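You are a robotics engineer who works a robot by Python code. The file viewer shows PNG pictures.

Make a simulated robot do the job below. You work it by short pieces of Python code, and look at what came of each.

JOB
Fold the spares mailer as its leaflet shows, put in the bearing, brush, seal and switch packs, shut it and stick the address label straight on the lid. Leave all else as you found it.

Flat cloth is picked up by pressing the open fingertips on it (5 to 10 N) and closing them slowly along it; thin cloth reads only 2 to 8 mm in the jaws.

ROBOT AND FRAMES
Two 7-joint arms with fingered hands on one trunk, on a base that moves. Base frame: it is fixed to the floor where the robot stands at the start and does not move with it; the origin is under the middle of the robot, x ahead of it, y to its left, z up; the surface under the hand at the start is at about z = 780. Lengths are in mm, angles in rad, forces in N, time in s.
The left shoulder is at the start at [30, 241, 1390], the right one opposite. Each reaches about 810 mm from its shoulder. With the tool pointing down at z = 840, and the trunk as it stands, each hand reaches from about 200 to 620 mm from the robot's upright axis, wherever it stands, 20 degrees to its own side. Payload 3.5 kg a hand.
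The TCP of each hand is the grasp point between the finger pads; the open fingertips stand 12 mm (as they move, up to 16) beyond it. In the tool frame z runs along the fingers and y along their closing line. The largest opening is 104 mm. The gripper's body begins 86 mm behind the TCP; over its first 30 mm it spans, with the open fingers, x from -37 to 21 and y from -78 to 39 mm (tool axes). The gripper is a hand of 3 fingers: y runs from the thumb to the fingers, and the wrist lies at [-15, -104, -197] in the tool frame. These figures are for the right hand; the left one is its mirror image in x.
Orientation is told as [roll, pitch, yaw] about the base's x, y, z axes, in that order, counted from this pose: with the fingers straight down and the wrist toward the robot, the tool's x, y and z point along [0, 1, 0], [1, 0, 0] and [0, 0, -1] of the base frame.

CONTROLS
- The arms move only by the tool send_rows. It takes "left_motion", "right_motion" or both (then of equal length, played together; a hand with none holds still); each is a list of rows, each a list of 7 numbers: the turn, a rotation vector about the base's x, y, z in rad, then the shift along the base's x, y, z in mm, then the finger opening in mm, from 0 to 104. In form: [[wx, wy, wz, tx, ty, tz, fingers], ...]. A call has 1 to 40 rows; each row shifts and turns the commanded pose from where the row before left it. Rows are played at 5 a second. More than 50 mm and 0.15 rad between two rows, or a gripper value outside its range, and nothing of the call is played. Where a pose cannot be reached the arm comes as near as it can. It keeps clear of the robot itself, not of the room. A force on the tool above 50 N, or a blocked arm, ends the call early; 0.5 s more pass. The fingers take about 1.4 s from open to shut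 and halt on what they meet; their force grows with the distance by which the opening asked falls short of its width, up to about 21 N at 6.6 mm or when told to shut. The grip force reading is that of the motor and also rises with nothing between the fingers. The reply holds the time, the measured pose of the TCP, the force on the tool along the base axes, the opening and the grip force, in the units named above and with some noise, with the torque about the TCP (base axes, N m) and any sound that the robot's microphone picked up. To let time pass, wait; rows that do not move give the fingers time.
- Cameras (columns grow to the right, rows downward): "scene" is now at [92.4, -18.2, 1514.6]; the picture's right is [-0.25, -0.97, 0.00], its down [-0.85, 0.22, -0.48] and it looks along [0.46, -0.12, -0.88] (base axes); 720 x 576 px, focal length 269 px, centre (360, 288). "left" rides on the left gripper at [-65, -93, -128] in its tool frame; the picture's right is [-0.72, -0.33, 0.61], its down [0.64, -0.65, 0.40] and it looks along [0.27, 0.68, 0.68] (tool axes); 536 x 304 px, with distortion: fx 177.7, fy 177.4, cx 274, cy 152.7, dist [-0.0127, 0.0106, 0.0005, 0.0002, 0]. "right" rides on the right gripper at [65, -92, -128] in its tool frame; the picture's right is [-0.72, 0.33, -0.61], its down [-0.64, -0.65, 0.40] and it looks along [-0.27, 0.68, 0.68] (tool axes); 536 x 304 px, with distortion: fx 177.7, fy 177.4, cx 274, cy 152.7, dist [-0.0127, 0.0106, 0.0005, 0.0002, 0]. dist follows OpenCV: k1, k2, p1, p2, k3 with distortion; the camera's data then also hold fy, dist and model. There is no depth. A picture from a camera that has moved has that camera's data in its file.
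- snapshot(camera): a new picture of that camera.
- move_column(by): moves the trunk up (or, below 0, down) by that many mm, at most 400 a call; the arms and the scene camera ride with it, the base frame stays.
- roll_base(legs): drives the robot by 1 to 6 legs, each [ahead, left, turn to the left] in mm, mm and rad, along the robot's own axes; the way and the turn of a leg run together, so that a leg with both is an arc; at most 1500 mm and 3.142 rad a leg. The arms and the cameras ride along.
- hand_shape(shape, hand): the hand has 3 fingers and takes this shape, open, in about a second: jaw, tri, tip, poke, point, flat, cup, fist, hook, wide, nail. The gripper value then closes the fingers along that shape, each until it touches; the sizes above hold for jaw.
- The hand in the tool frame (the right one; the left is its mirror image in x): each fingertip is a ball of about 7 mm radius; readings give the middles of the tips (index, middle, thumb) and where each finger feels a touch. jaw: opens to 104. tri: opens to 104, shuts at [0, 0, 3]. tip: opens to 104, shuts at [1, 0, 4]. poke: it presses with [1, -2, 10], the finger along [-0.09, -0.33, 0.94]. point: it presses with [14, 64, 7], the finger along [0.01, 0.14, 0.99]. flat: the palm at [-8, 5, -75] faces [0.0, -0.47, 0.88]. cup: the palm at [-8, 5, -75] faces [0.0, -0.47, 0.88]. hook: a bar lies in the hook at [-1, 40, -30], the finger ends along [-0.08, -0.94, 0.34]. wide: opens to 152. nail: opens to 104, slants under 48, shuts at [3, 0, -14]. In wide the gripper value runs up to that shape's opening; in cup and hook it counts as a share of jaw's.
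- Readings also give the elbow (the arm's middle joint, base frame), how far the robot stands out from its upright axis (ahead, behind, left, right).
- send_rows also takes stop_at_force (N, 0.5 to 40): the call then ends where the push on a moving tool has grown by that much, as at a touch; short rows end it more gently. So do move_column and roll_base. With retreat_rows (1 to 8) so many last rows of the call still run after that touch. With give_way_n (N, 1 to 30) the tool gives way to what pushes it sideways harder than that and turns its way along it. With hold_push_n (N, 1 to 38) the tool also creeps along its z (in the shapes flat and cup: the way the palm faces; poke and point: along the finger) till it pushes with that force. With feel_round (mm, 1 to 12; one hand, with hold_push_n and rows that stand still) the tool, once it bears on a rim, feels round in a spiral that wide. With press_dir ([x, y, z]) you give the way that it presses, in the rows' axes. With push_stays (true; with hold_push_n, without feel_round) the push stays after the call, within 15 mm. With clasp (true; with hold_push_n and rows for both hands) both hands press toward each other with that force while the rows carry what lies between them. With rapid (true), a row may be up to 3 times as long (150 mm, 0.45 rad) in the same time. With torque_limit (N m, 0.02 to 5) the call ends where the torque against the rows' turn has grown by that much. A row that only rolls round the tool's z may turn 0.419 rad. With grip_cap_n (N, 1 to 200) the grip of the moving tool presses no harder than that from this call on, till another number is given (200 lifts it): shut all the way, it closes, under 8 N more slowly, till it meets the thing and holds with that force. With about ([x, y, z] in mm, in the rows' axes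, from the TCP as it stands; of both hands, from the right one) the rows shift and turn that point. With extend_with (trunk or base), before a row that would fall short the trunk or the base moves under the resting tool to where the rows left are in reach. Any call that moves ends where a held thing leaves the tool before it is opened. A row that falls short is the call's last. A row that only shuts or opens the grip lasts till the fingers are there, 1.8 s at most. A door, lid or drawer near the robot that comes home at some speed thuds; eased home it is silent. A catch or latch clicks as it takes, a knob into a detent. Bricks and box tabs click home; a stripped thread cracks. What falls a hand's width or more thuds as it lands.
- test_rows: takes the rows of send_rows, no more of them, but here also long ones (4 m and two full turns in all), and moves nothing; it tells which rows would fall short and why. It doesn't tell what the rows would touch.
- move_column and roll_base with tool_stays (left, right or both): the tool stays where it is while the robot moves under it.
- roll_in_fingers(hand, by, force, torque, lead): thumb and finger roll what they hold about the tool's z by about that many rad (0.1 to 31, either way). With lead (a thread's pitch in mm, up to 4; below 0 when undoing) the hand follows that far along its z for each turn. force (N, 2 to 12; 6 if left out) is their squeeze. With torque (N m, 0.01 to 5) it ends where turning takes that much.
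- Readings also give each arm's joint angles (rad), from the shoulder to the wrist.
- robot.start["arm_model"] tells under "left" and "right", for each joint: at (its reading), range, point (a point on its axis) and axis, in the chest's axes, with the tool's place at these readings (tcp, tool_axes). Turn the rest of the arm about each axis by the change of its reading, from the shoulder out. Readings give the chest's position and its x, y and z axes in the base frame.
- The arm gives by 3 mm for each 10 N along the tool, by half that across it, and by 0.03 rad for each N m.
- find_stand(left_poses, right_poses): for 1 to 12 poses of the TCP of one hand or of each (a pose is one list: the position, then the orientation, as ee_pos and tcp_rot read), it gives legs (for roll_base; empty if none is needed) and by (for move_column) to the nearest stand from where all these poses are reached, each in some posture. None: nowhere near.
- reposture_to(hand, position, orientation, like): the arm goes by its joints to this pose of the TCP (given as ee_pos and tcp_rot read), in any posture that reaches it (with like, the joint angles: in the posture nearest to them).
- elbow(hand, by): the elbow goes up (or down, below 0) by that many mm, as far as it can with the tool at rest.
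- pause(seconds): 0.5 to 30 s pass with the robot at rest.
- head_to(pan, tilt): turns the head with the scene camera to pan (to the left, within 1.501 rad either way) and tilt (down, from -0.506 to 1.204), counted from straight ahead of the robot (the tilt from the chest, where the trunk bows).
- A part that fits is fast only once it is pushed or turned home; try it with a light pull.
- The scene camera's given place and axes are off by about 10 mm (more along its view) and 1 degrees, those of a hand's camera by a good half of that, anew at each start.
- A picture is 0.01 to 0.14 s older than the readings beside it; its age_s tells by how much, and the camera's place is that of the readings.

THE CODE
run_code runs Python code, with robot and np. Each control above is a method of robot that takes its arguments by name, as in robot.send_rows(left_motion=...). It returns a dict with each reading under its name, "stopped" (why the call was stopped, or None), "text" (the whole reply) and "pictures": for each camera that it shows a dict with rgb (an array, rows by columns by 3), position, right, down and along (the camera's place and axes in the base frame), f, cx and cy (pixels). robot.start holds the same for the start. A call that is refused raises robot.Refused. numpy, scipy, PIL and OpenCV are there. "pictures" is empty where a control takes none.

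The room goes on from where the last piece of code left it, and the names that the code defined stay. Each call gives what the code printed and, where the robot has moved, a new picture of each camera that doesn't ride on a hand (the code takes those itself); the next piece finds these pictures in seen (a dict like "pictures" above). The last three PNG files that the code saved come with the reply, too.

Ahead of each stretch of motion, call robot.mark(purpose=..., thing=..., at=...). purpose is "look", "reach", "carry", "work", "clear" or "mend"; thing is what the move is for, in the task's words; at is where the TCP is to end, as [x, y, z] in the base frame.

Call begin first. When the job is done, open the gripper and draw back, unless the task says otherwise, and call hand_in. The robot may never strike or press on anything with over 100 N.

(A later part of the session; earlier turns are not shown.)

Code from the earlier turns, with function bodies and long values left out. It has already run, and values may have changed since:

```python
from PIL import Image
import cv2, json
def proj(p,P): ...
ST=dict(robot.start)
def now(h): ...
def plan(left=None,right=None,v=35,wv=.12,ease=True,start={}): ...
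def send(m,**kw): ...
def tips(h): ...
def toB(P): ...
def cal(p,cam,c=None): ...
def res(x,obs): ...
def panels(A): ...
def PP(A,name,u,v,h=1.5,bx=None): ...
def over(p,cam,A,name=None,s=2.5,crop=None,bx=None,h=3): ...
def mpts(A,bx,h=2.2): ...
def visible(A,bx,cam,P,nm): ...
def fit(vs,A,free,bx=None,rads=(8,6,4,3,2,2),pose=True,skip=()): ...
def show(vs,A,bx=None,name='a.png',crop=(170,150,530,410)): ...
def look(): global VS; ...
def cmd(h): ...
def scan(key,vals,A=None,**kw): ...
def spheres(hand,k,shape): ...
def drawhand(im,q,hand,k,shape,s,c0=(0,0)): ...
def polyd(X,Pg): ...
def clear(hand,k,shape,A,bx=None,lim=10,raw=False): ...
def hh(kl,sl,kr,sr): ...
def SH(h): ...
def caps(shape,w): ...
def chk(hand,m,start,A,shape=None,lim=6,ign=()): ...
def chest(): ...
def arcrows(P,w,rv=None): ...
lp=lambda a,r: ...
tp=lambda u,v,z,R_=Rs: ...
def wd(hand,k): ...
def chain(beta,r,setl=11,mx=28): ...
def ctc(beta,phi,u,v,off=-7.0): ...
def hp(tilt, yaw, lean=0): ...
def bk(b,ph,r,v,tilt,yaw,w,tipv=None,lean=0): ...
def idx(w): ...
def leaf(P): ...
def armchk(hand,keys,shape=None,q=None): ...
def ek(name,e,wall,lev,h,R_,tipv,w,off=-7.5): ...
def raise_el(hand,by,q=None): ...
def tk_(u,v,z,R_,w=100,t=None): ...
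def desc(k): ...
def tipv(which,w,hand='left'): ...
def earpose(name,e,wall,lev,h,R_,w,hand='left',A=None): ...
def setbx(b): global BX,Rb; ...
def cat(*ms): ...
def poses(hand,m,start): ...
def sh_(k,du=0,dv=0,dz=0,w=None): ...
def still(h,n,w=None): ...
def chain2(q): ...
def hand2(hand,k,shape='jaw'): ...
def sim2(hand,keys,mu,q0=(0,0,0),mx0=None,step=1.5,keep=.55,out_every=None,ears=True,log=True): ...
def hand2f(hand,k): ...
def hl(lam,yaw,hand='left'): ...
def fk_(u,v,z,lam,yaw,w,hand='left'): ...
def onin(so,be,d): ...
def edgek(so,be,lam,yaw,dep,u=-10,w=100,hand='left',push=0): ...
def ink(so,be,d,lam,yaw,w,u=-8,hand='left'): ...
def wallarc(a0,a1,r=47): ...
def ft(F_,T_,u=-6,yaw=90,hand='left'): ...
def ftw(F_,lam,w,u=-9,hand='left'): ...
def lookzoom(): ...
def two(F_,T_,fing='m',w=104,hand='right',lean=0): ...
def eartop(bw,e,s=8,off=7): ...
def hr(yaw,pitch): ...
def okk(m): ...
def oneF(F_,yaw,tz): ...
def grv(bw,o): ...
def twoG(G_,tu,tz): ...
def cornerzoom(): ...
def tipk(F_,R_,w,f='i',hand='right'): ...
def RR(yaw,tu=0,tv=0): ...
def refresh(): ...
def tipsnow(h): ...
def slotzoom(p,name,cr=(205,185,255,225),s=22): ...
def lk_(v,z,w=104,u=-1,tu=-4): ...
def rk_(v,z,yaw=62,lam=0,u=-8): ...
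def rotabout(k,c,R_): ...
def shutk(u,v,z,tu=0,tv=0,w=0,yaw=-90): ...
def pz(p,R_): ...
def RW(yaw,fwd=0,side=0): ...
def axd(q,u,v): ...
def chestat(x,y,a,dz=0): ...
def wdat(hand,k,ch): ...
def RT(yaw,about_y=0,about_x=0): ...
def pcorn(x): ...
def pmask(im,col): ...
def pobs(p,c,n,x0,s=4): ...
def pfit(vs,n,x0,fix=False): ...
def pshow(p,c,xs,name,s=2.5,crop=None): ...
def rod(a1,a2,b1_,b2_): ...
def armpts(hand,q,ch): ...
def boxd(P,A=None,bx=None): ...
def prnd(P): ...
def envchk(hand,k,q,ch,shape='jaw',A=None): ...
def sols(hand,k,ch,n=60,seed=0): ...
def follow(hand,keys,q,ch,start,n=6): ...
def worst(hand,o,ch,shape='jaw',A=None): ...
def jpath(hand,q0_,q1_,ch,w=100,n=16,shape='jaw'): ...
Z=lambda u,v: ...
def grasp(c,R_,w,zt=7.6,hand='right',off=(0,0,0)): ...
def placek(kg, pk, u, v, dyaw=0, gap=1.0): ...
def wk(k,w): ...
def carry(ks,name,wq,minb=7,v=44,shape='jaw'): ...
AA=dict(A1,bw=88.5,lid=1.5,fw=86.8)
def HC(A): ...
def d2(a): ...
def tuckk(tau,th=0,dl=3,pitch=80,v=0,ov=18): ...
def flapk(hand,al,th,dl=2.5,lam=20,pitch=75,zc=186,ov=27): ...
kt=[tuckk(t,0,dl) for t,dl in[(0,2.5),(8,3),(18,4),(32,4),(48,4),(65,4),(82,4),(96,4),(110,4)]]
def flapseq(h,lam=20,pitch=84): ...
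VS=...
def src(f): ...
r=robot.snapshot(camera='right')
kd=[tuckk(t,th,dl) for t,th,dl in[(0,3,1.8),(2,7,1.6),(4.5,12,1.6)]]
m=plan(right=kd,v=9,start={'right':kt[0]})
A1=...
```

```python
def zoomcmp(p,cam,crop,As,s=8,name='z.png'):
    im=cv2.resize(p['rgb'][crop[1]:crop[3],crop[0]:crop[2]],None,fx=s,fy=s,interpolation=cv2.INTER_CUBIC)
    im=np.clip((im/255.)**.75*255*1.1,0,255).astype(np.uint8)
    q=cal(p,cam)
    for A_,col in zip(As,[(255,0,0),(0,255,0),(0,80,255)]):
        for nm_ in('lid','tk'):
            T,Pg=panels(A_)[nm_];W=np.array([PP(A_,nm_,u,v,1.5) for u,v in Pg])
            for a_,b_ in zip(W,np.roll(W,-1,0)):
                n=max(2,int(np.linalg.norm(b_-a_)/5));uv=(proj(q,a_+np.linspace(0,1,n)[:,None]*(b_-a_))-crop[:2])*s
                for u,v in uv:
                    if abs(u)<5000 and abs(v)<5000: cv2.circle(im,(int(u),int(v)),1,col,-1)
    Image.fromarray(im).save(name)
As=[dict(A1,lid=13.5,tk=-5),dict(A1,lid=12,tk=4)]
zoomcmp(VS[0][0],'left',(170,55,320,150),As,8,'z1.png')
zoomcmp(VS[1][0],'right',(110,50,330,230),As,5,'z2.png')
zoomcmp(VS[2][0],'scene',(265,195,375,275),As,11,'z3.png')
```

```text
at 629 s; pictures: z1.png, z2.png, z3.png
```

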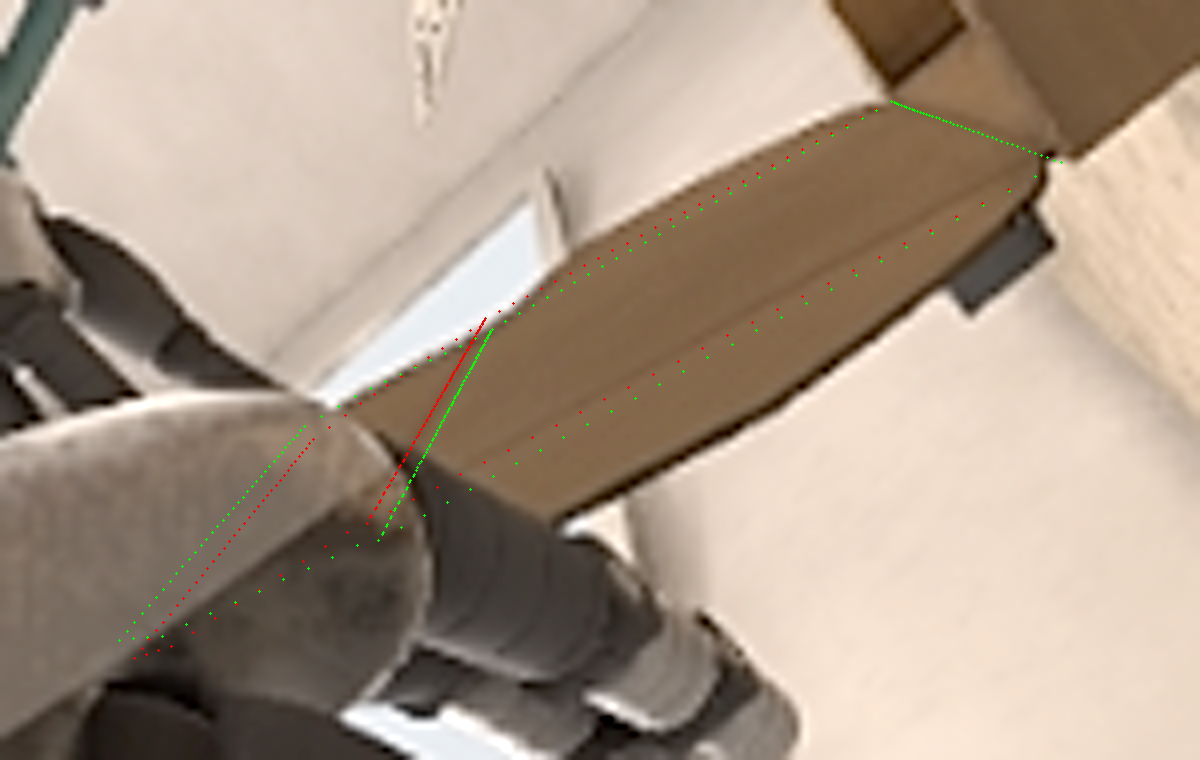

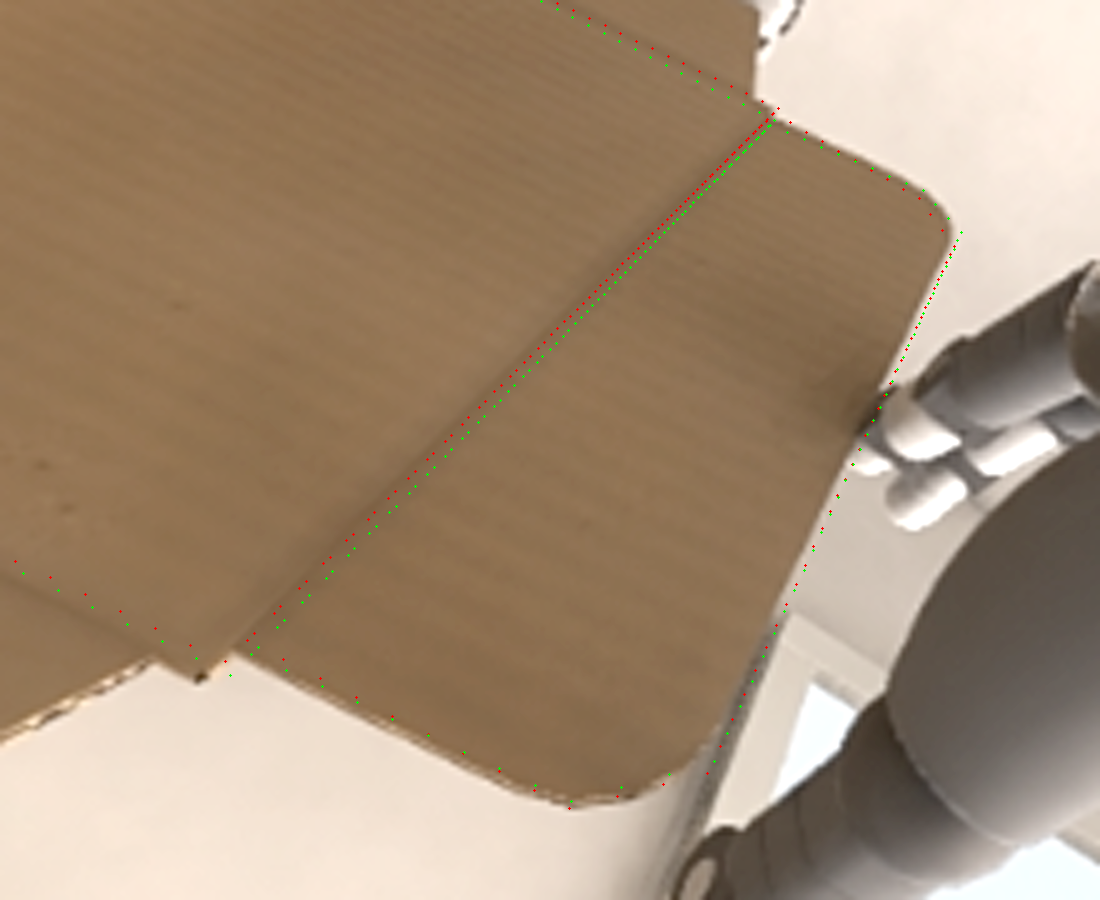

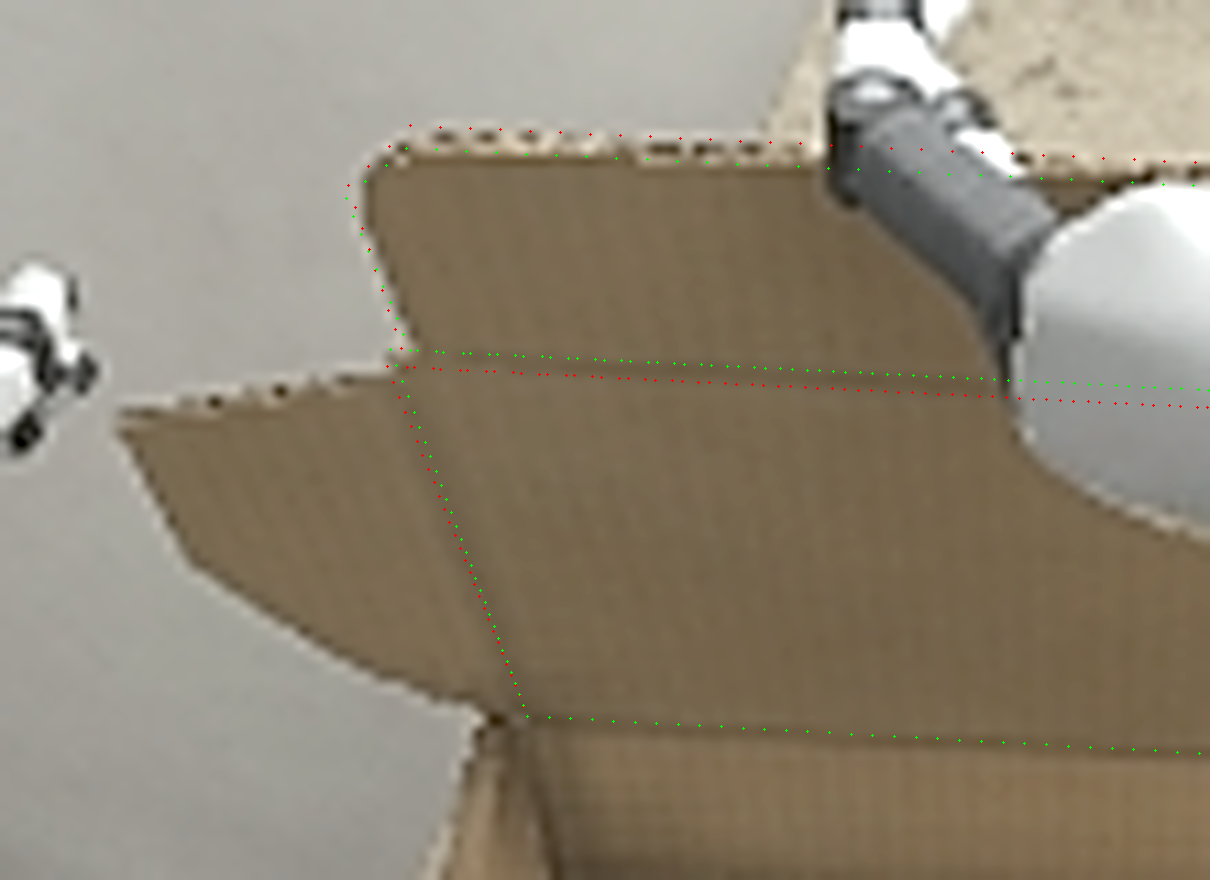

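```python
ke=[tuckk(t,th,dl,ov=9) for t,th,dl in[(12,11.5,3.5),(22,9.5,4),(32,7,4)]]
print(desc(kd[-1]))
for k in ke: print(desc(k),wd('right',k))
```

```text
([45.0, -59.0, 295.2], [-80.0, -0.0, 90.0], 104.0)
([31.6, -59.0, 293.0], [-80.0, -0.0, 90.0], 104.0) 313.2
([28.6, -59.0, 289.4], [-80.0, -0.0, 90.0], 104.0) 312.8
([27.8, -59.0, 285.4], [-80.0, -0.0, 90.0], 104.0) 314.3
at 629 s; pictures: none, as the robot has not moved
```

```python
print(desc(cmd('right')),desc(now('right')))
ke=[tuckk(t,th,dl,ov=8.5) for t,th,dl in[(10,8,3.5),(22,4.5,4.5),(32,2,4.5)]]
for k in ke: print(desc(k),wd('right',k))
m=plan(right=ke,v=4,start={'right':kd[-1]})
if okk(m):
    robot.mark(purpose='work',thing='mailer tuck flap',at=ke[-1][0].tolist())
    send(m)
    look();A1,b1=fit(VS,dict(AA,lid=3.5,tk=30),['lid','tk','dfL','dfR'],pose=False);show(VS,A1,crop=(220,140,500,350))
```

```text
([45.4, -58.0, 295.5], [-80.0, -0.0, 90.0], 104.0) ([44.6, -57.4, 297.8], [-80.0, -0.0, 90.0], 104.0)
([46.0, -59.0, 296.7], [-80.0, -0.0, 90.0], 104.0) 322.2
([46.0, -59.0, 293.2], [-80.0, -0.0, 90.0], 104.0) 323.9
([44.8, -59.0, 289.3], [-80.0, -0.0, 90.0], 104.0) 324.9
4 rows: every row is in reach
t 632.9 stopped: None
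  left [488.3, 408.9, 952.2] [1.473, -0.035, -1.823] F [0.0, 0.0, 0.3] T [0.04, -0.01, 0.01] w 93.6 g 0.0
  right [452.0, 91.8, 1074.0] [-1.402, -0.014, 1.67] F [-0.4, -0.6, 7.5] T [0.37, 0.14, 0.01] w 104.0 g 0.1
  > right_touch: [[9.3, 55.9, -6.2], -, -]
  > right joints allow a turn about the tool's z of: [3.491, -3.316]
fit [403.  144.4 781. ] 0.0945 {'lid': 6.4, 'tk': 19.5, 'dfL': 6.8, 'dfR': -5.5} [201, 72, 369] 0.68
at 642 s; pictures: scene, left.png, right.png, scene.png
```

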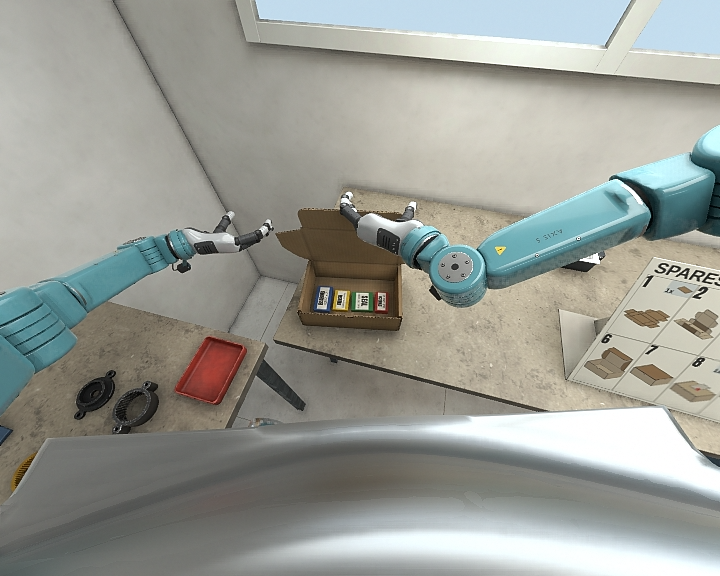

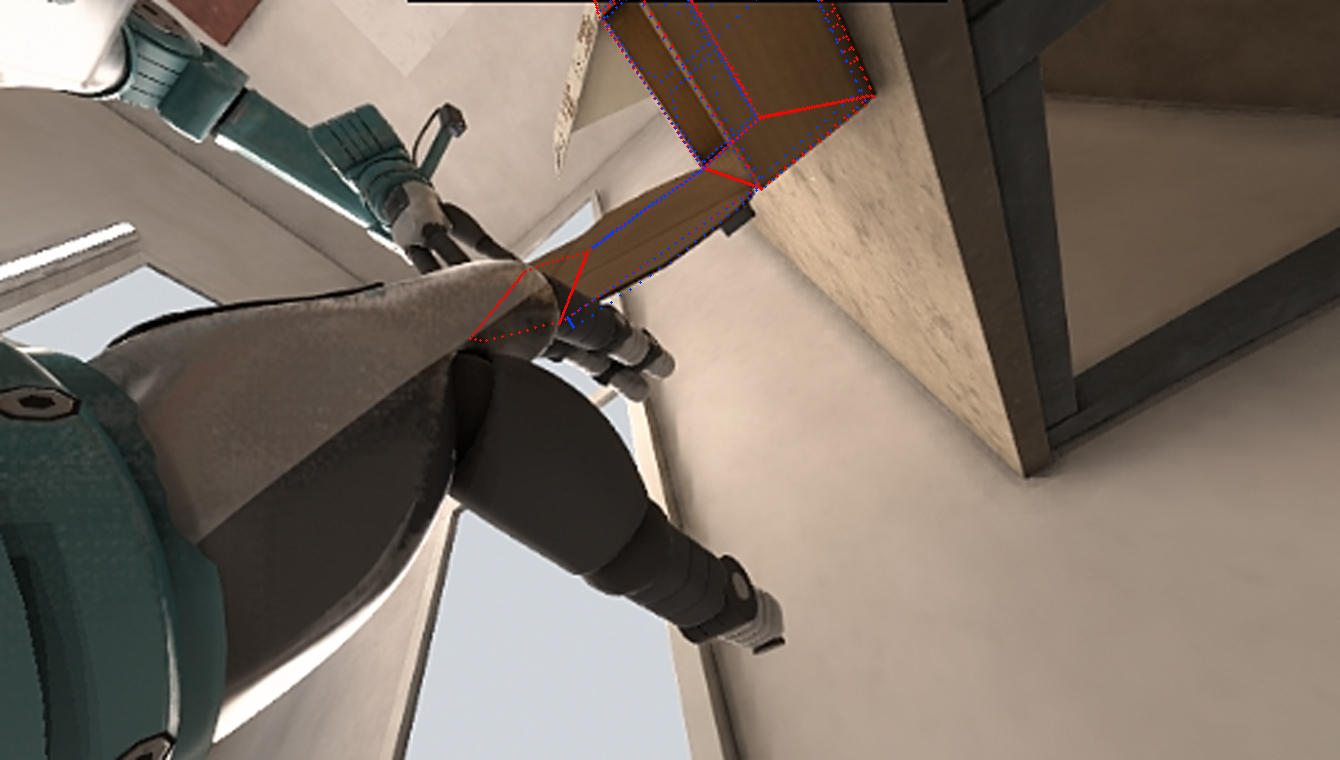

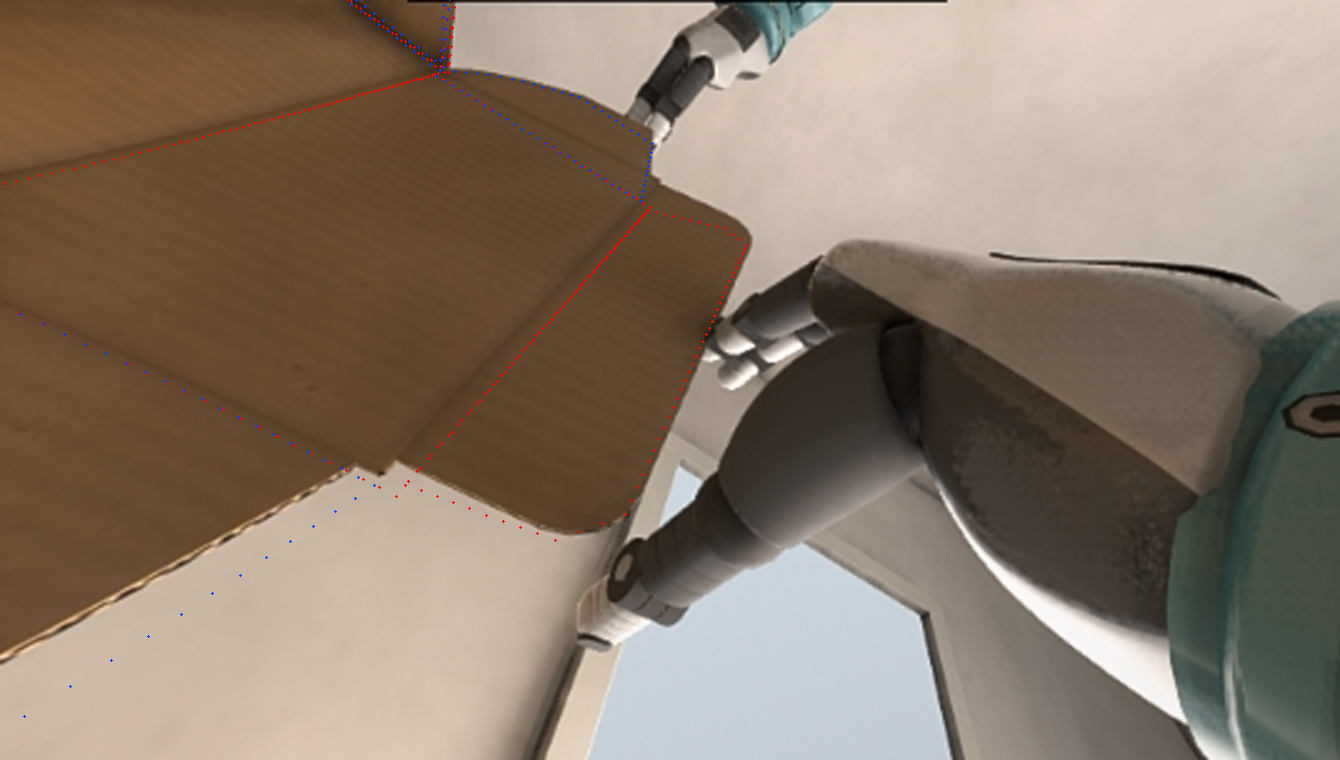

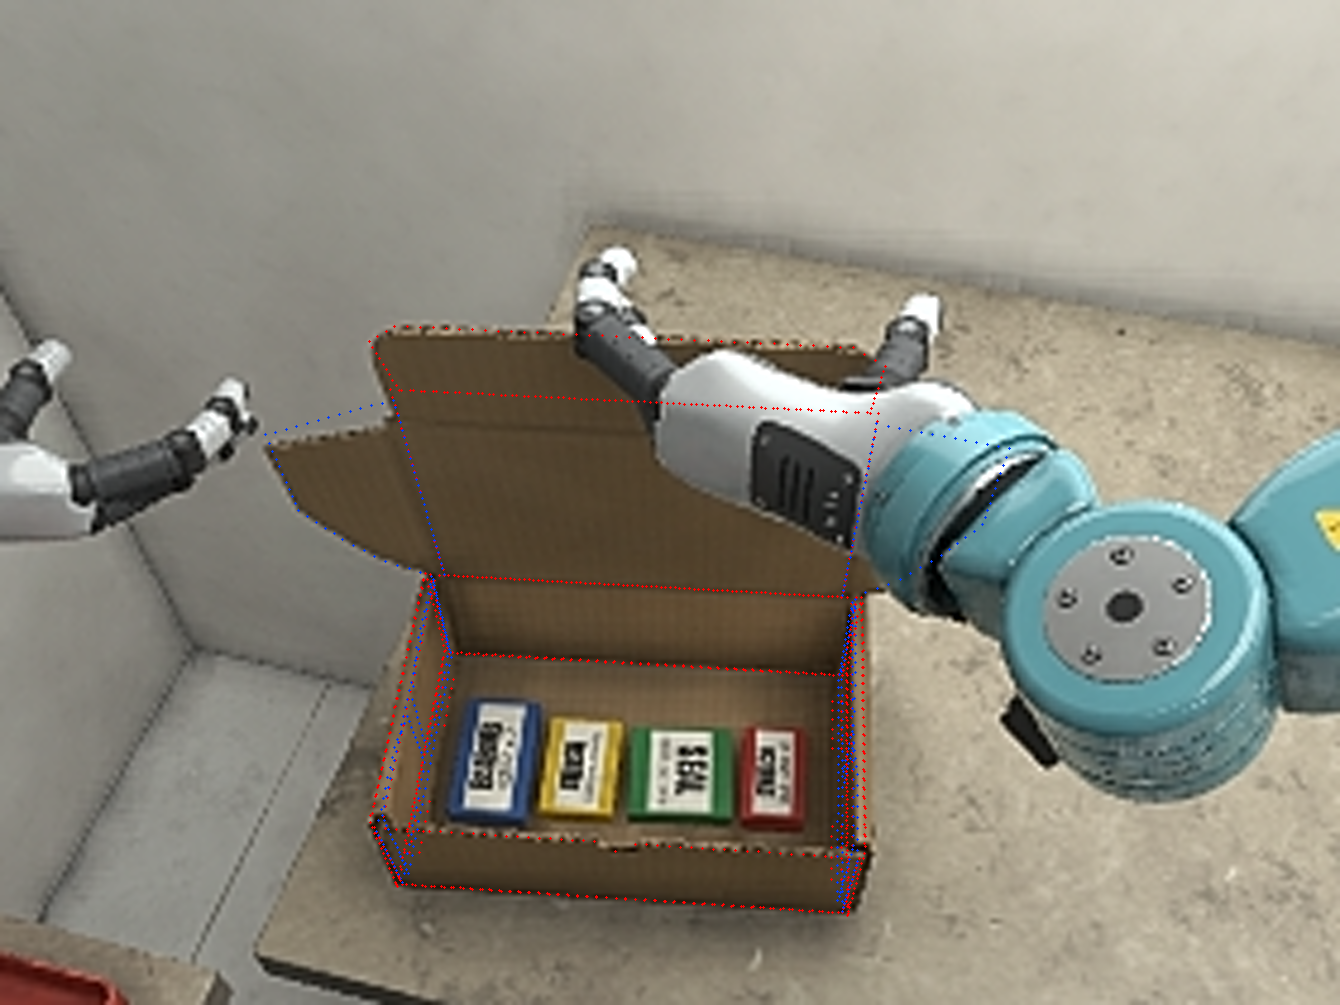

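```python
A1,b1=fit(VS,dict(AA,lid=13.2,tk=-2.4),['lid','tk','dfL','dfR'],pose=False);A2,_=fit(VS[1:2],A1,['lid','tk','dfL','dfR'],pose=False);A3,_=fit(VS[2:3],A1,['lid','tk','dfL','dfR'],pose=False);A4,_=fit(VS[0:1],A1,['lid','tk'],pose=False)
VSp=VS
zoomcmp(VS[0][0],'left',(170,55,320,150),As,8,'z1.png')
zoomcmp(VS[1][0],'right',(110,50,330,230),As,5,'z2.png')
zoomcmp(VS[2][0],'scene',(265,195,375,275),As,11,'z3.png')
print(desc(cmd('right')),desc(now('right')))
```

```text
fit [403.  144.4 781. ] 0.0945 {'lid': 13.5, 'tk': -0.7, 'dfL': -0.5, 'dfR': -1.5} [253, 167, 412] 0.63
fit [403.  144.4 781. ] 0.0945 {'lid': 13.9, 'tk': -2.4, 'dfL': -0.1, 'dfR': -0.2} [174] 0.64
fit [403.  144.4 781. ] 0.0945 {'lid': 13.0, 'tk': 2.8, 'dfL': -1.9, 'dfR': -3.6} [413] 0.42
fit [403.  144.4 781. ] 0.0945 {'lid': 13.7, 'tk': -3.8} [256] 0.83
([44.7, -57.5, 289.0], [-80.0, -1.0, 90.0], 104.0) ([43.8, -57.0, 293.0], [-80.0, -1.0, 90.0], 104.0)
at 644 s; pictures: scene, z1.png, z2.png, z3.png
```

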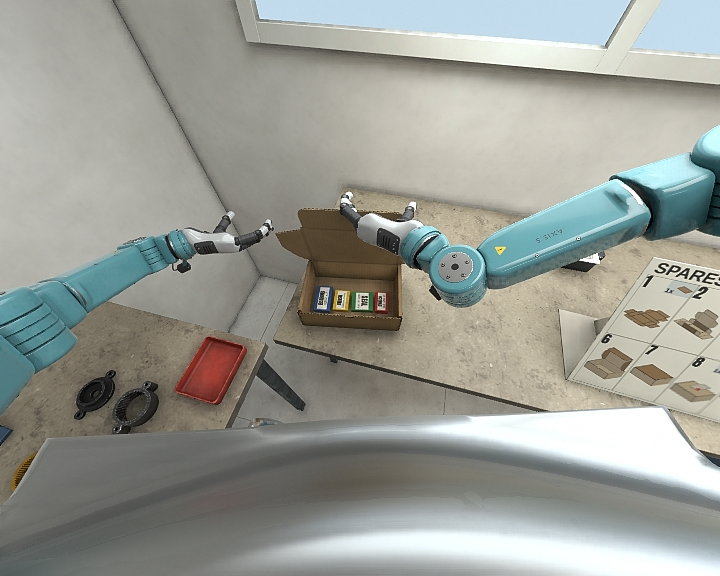

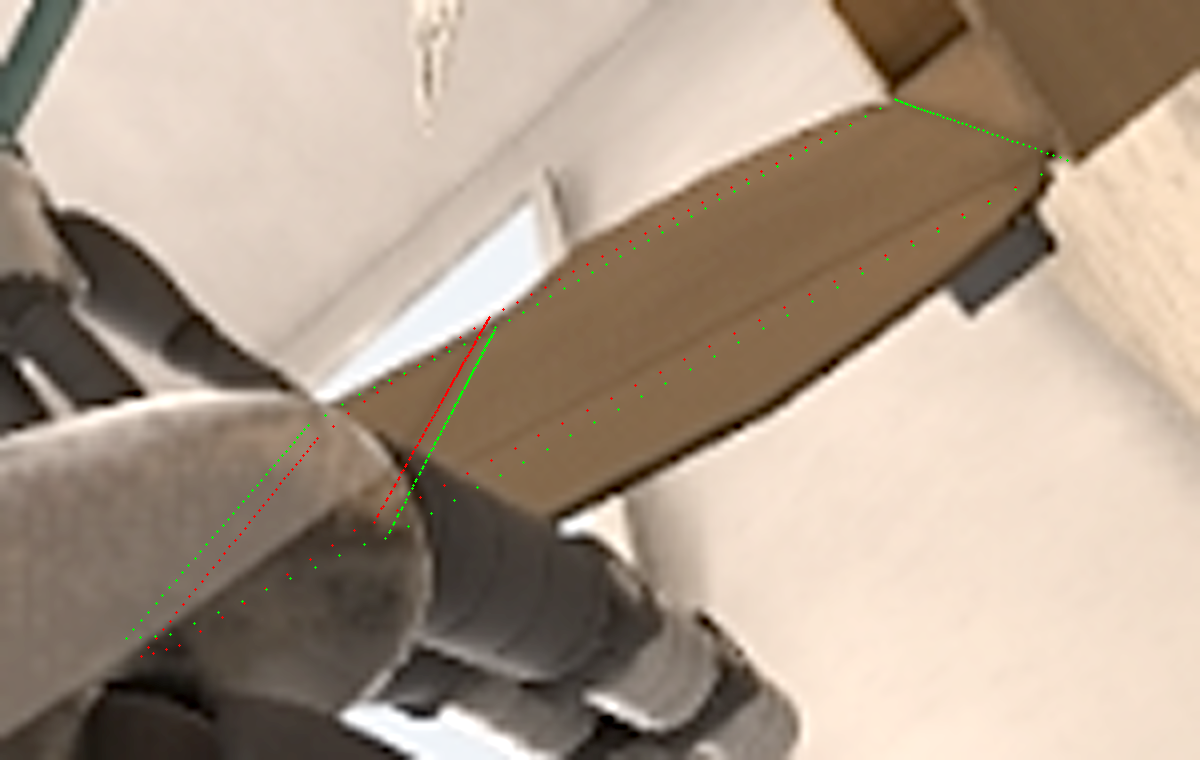

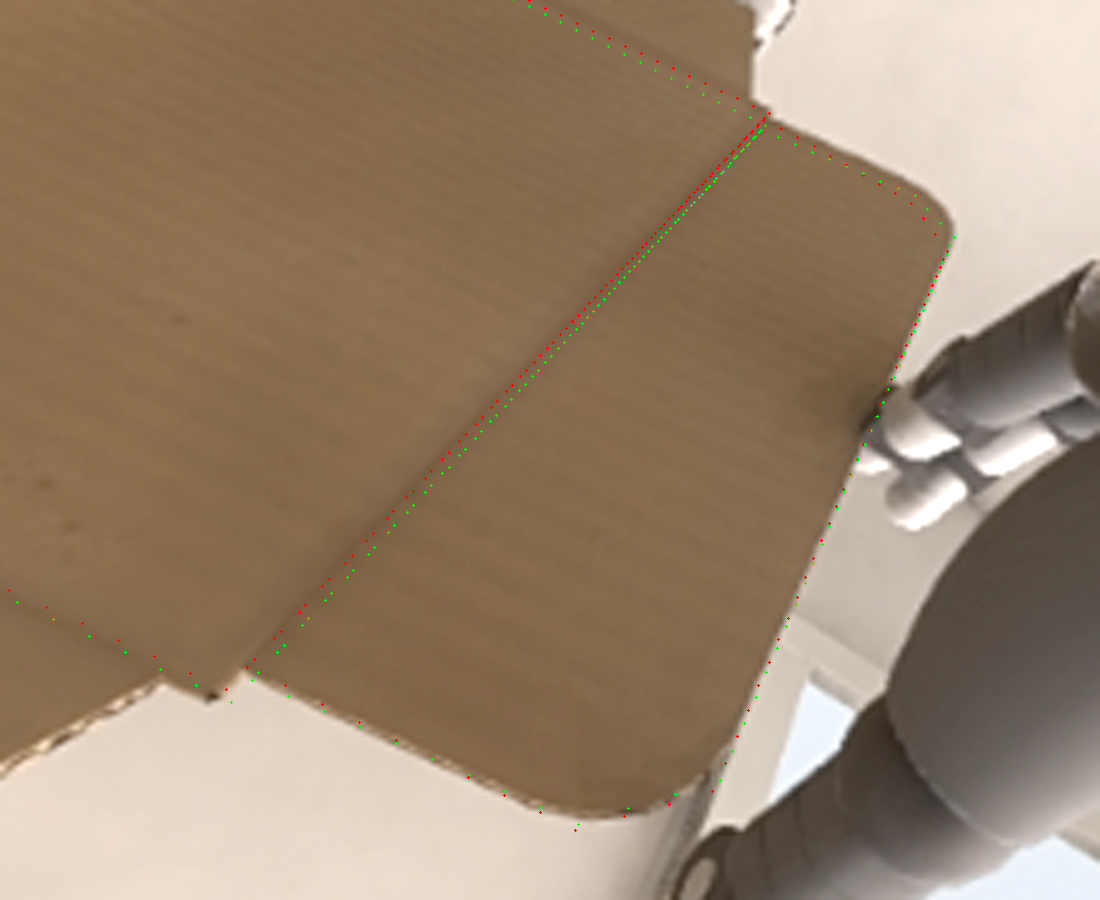

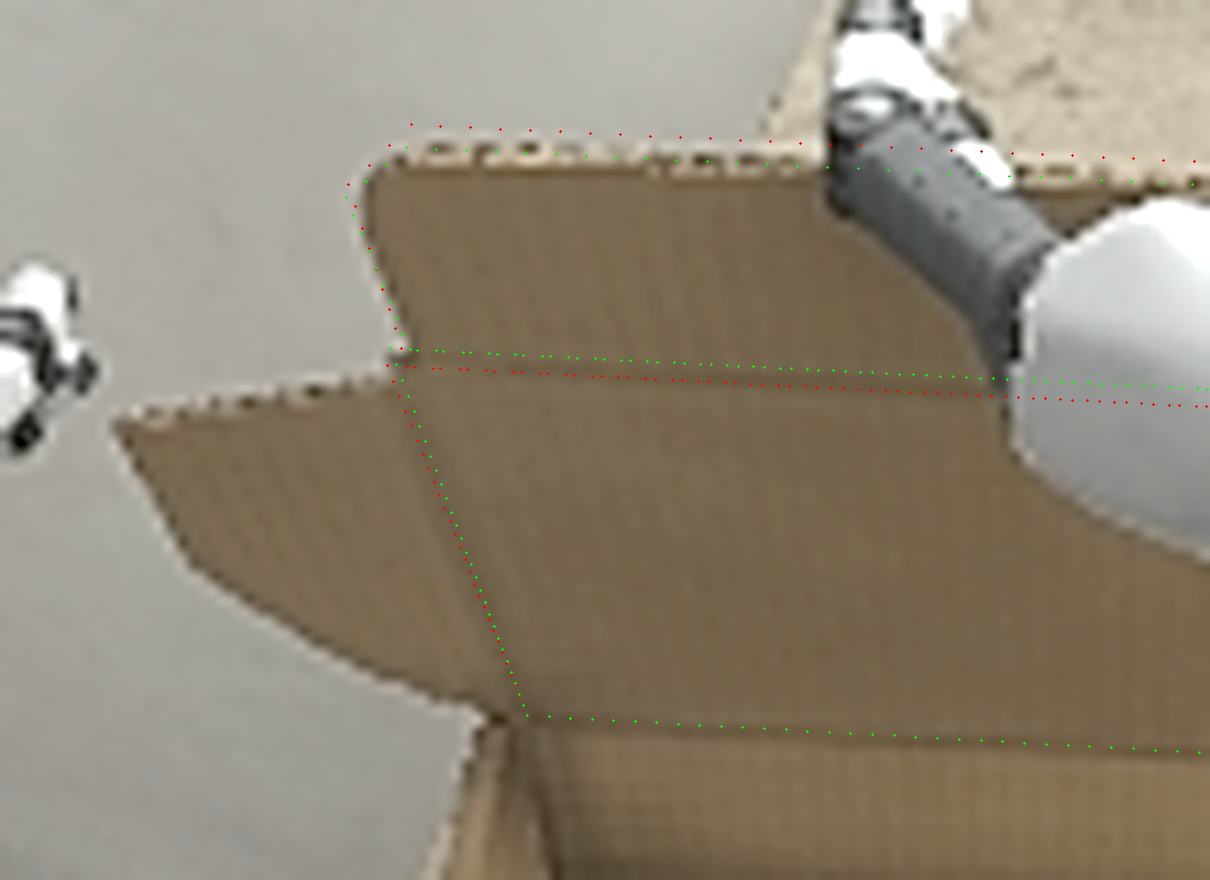

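```python
kf=[tuckk(t,th,dl,ov=9) for t,th,dl in[(35,3.5,4.5),(43,2,4.5)]]
for k in kf: print(desc(k),wd('right',k))
m=plan(right=kf,v=5,start={'right':ke[-1]})
if okk(m):
    robot.mark(purpose='work',thing='mailer tuck flap',at=kf[-1][0].tolist())
    send(m)
    look();A1,b1=fit(VS,dict(AA,lid=3.5,tk=42),['lid','tk','dfL','dfR'],pose=False);show(VS,A1,crop=(220,140,500,350))
```

```text
([37.3, -59.0, 286.1], [-80.0, -0.0, 90.0], 104.0) 321.4
([35.5, -59.0, 281.3], [-80.0, -0.0, 90.0], 104.0) 322.5
4 rows: every row is in reach
t 647.7 stopped: None
  left [488.4, 408.6, 951.3] [1.473, -0.035, -1.823] F [0.1, -0.3, 0.4] T [0.0, -0.01, 0.01] w 93.6 g 0.0
  right [442.8, 91.1, 1070.3] [-1.404, -0.031, 1.676] F [-1.9, -2.5, 15.1] T [0.81, 0.24, 0.23] w 104.0 g 0.1
  > right_touch: [[8.9, 55.2, -7.8], -, -]
  > right joints allow a turn about the tool's z of: [3.491, -3.142]
fit [403.  144.4 781. ] 0.0945 {'lid': -0.2, 'tk': 48.6, 'dfL': 4.7, 'dfR': 9.8} [232, 89, 399] 0.78
at 656 s; pictures: scene, left.png, right.png, scene.png
```

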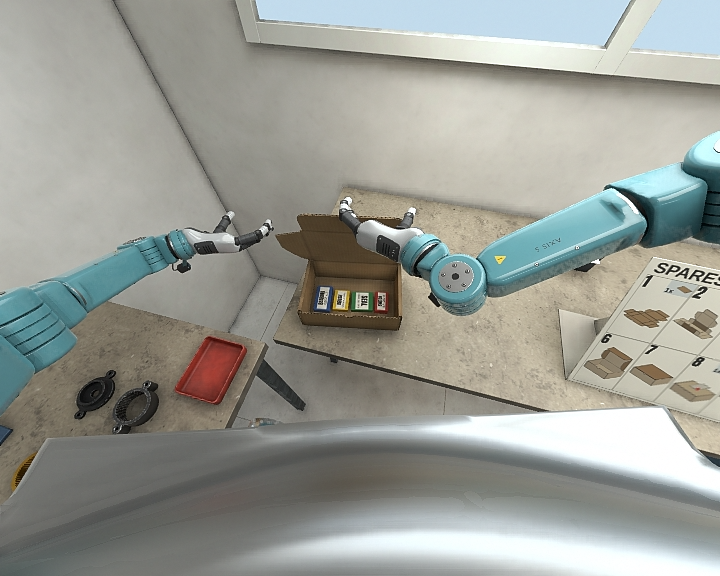

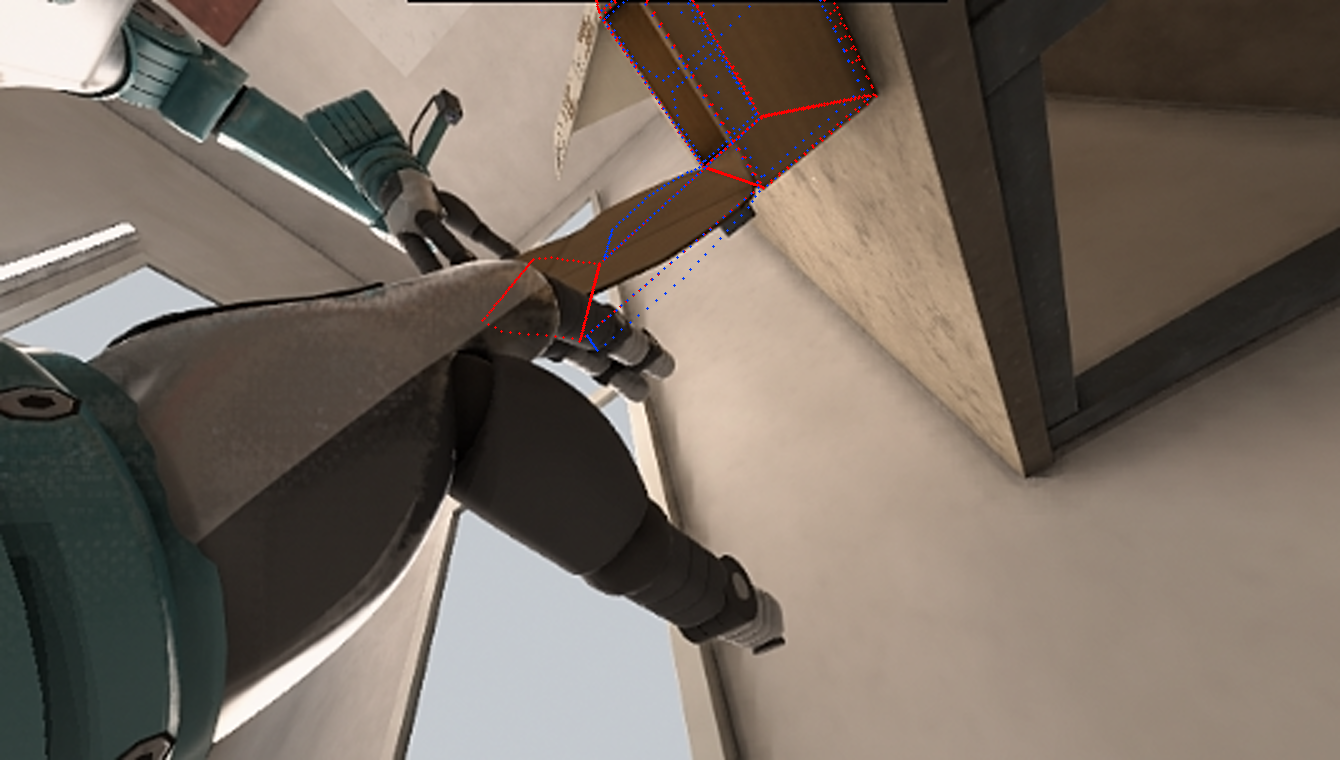

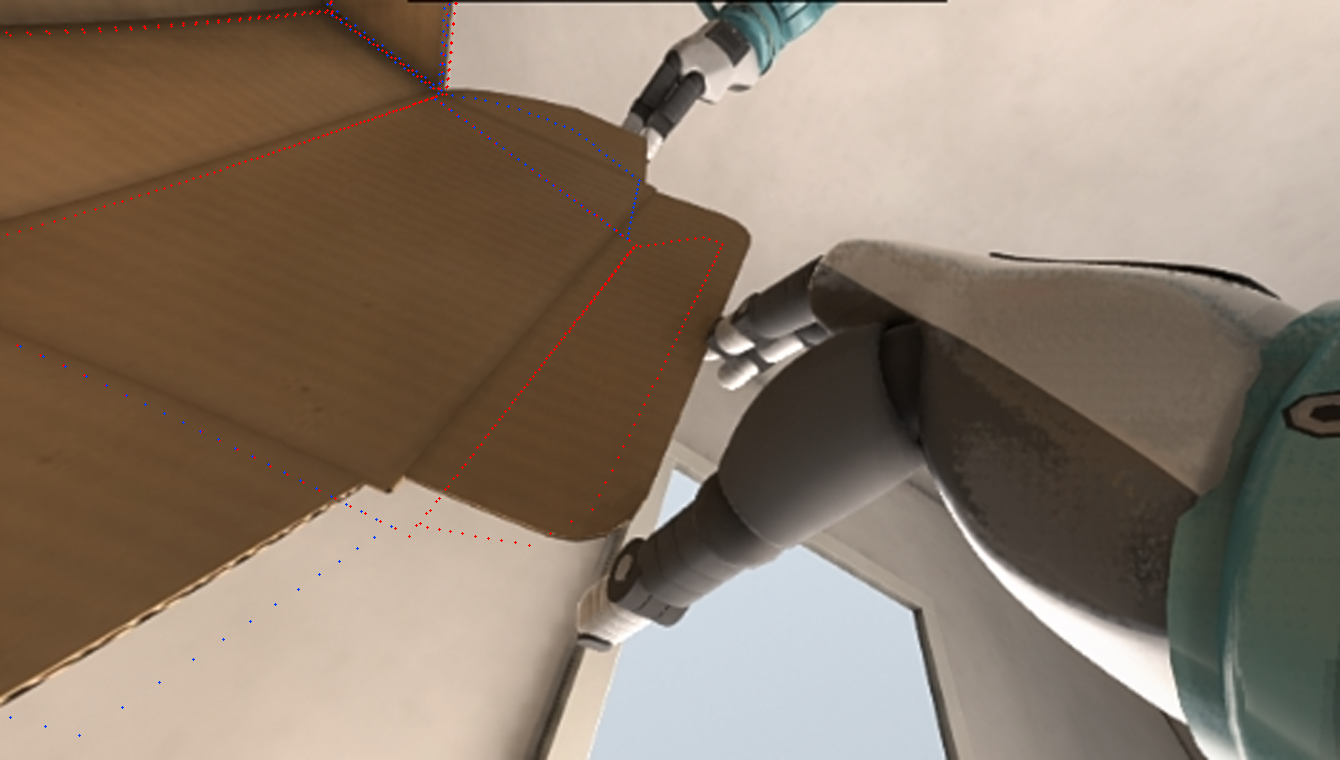

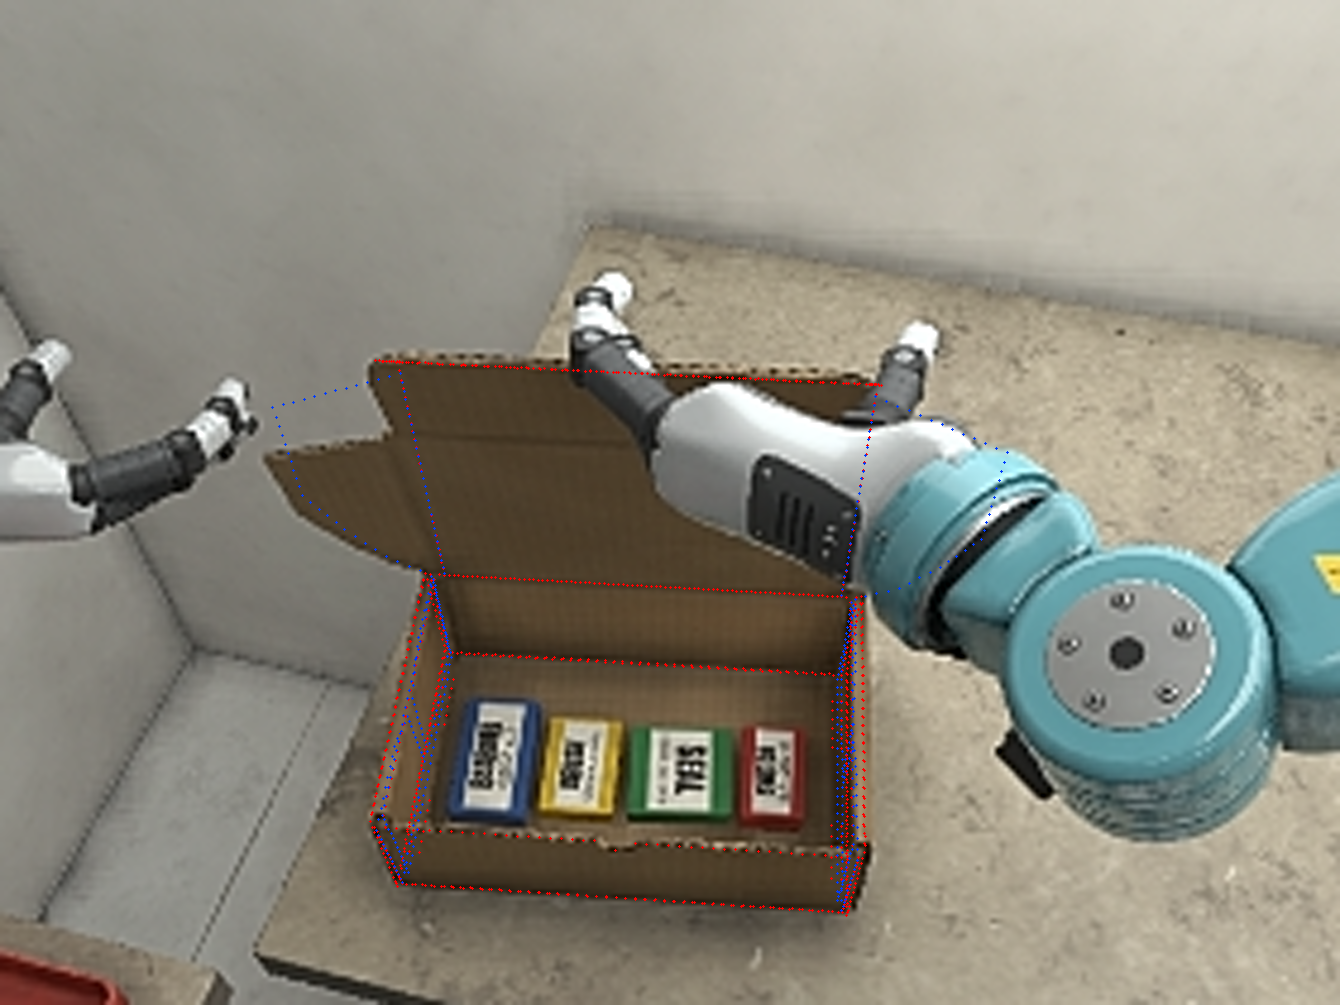

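```python
A1,b1=fit(VS,dict(AA,lid=15,tk=3),['lid','tk','dfL','dfR'],pose=False);A2,_=fit(VS[1:2],A1,['lid','tk','dfL','dfR'],pose=False);A3,_=fit(VS[2:3],A1,['lid','tk','dfL','dfR'],pose=False);A4,_=fit(VS[0:1],A1,['lid','tk'],pose=False)
A5,b5=fit(VS,A1,['bw','fw','lid','tk','dfL','dfR'])
show(VS,A1,crop=(220,140,500,350))
print(desc(cmd('right')),desc(now('right')))
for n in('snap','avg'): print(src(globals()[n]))
```

```text
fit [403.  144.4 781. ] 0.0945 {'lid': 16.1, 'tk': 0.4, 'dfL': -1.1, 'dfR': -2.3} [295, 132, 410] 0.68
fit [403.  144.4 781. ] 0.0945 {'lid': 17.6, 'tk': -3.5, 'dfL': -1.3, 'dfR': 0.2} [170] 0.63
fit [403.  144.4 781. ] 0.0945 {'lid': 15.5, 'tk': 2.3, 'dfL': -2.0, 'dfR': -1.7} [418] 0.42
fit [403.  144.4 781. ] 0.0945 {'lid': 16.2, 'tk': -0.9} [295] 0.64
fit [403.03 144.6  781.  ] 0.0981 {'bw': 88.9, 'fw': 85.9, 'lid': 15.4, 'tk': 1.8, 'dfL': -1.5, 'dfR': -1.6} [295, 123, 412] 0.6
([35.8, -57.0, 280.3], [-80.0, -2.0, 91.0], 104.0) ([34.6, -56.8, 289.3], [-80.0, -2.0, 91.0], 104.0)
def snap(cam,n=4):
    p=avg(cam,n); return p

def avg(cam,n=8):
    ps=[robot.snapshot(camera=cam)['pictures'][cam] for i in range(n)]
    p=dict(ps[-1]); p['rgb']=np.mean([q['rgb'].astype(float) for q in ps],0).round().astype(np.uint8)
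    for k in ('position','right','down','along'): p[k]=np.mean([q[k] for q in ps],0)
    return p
at 659 s; pictures: scene, left.png, right.png, scene.png
```

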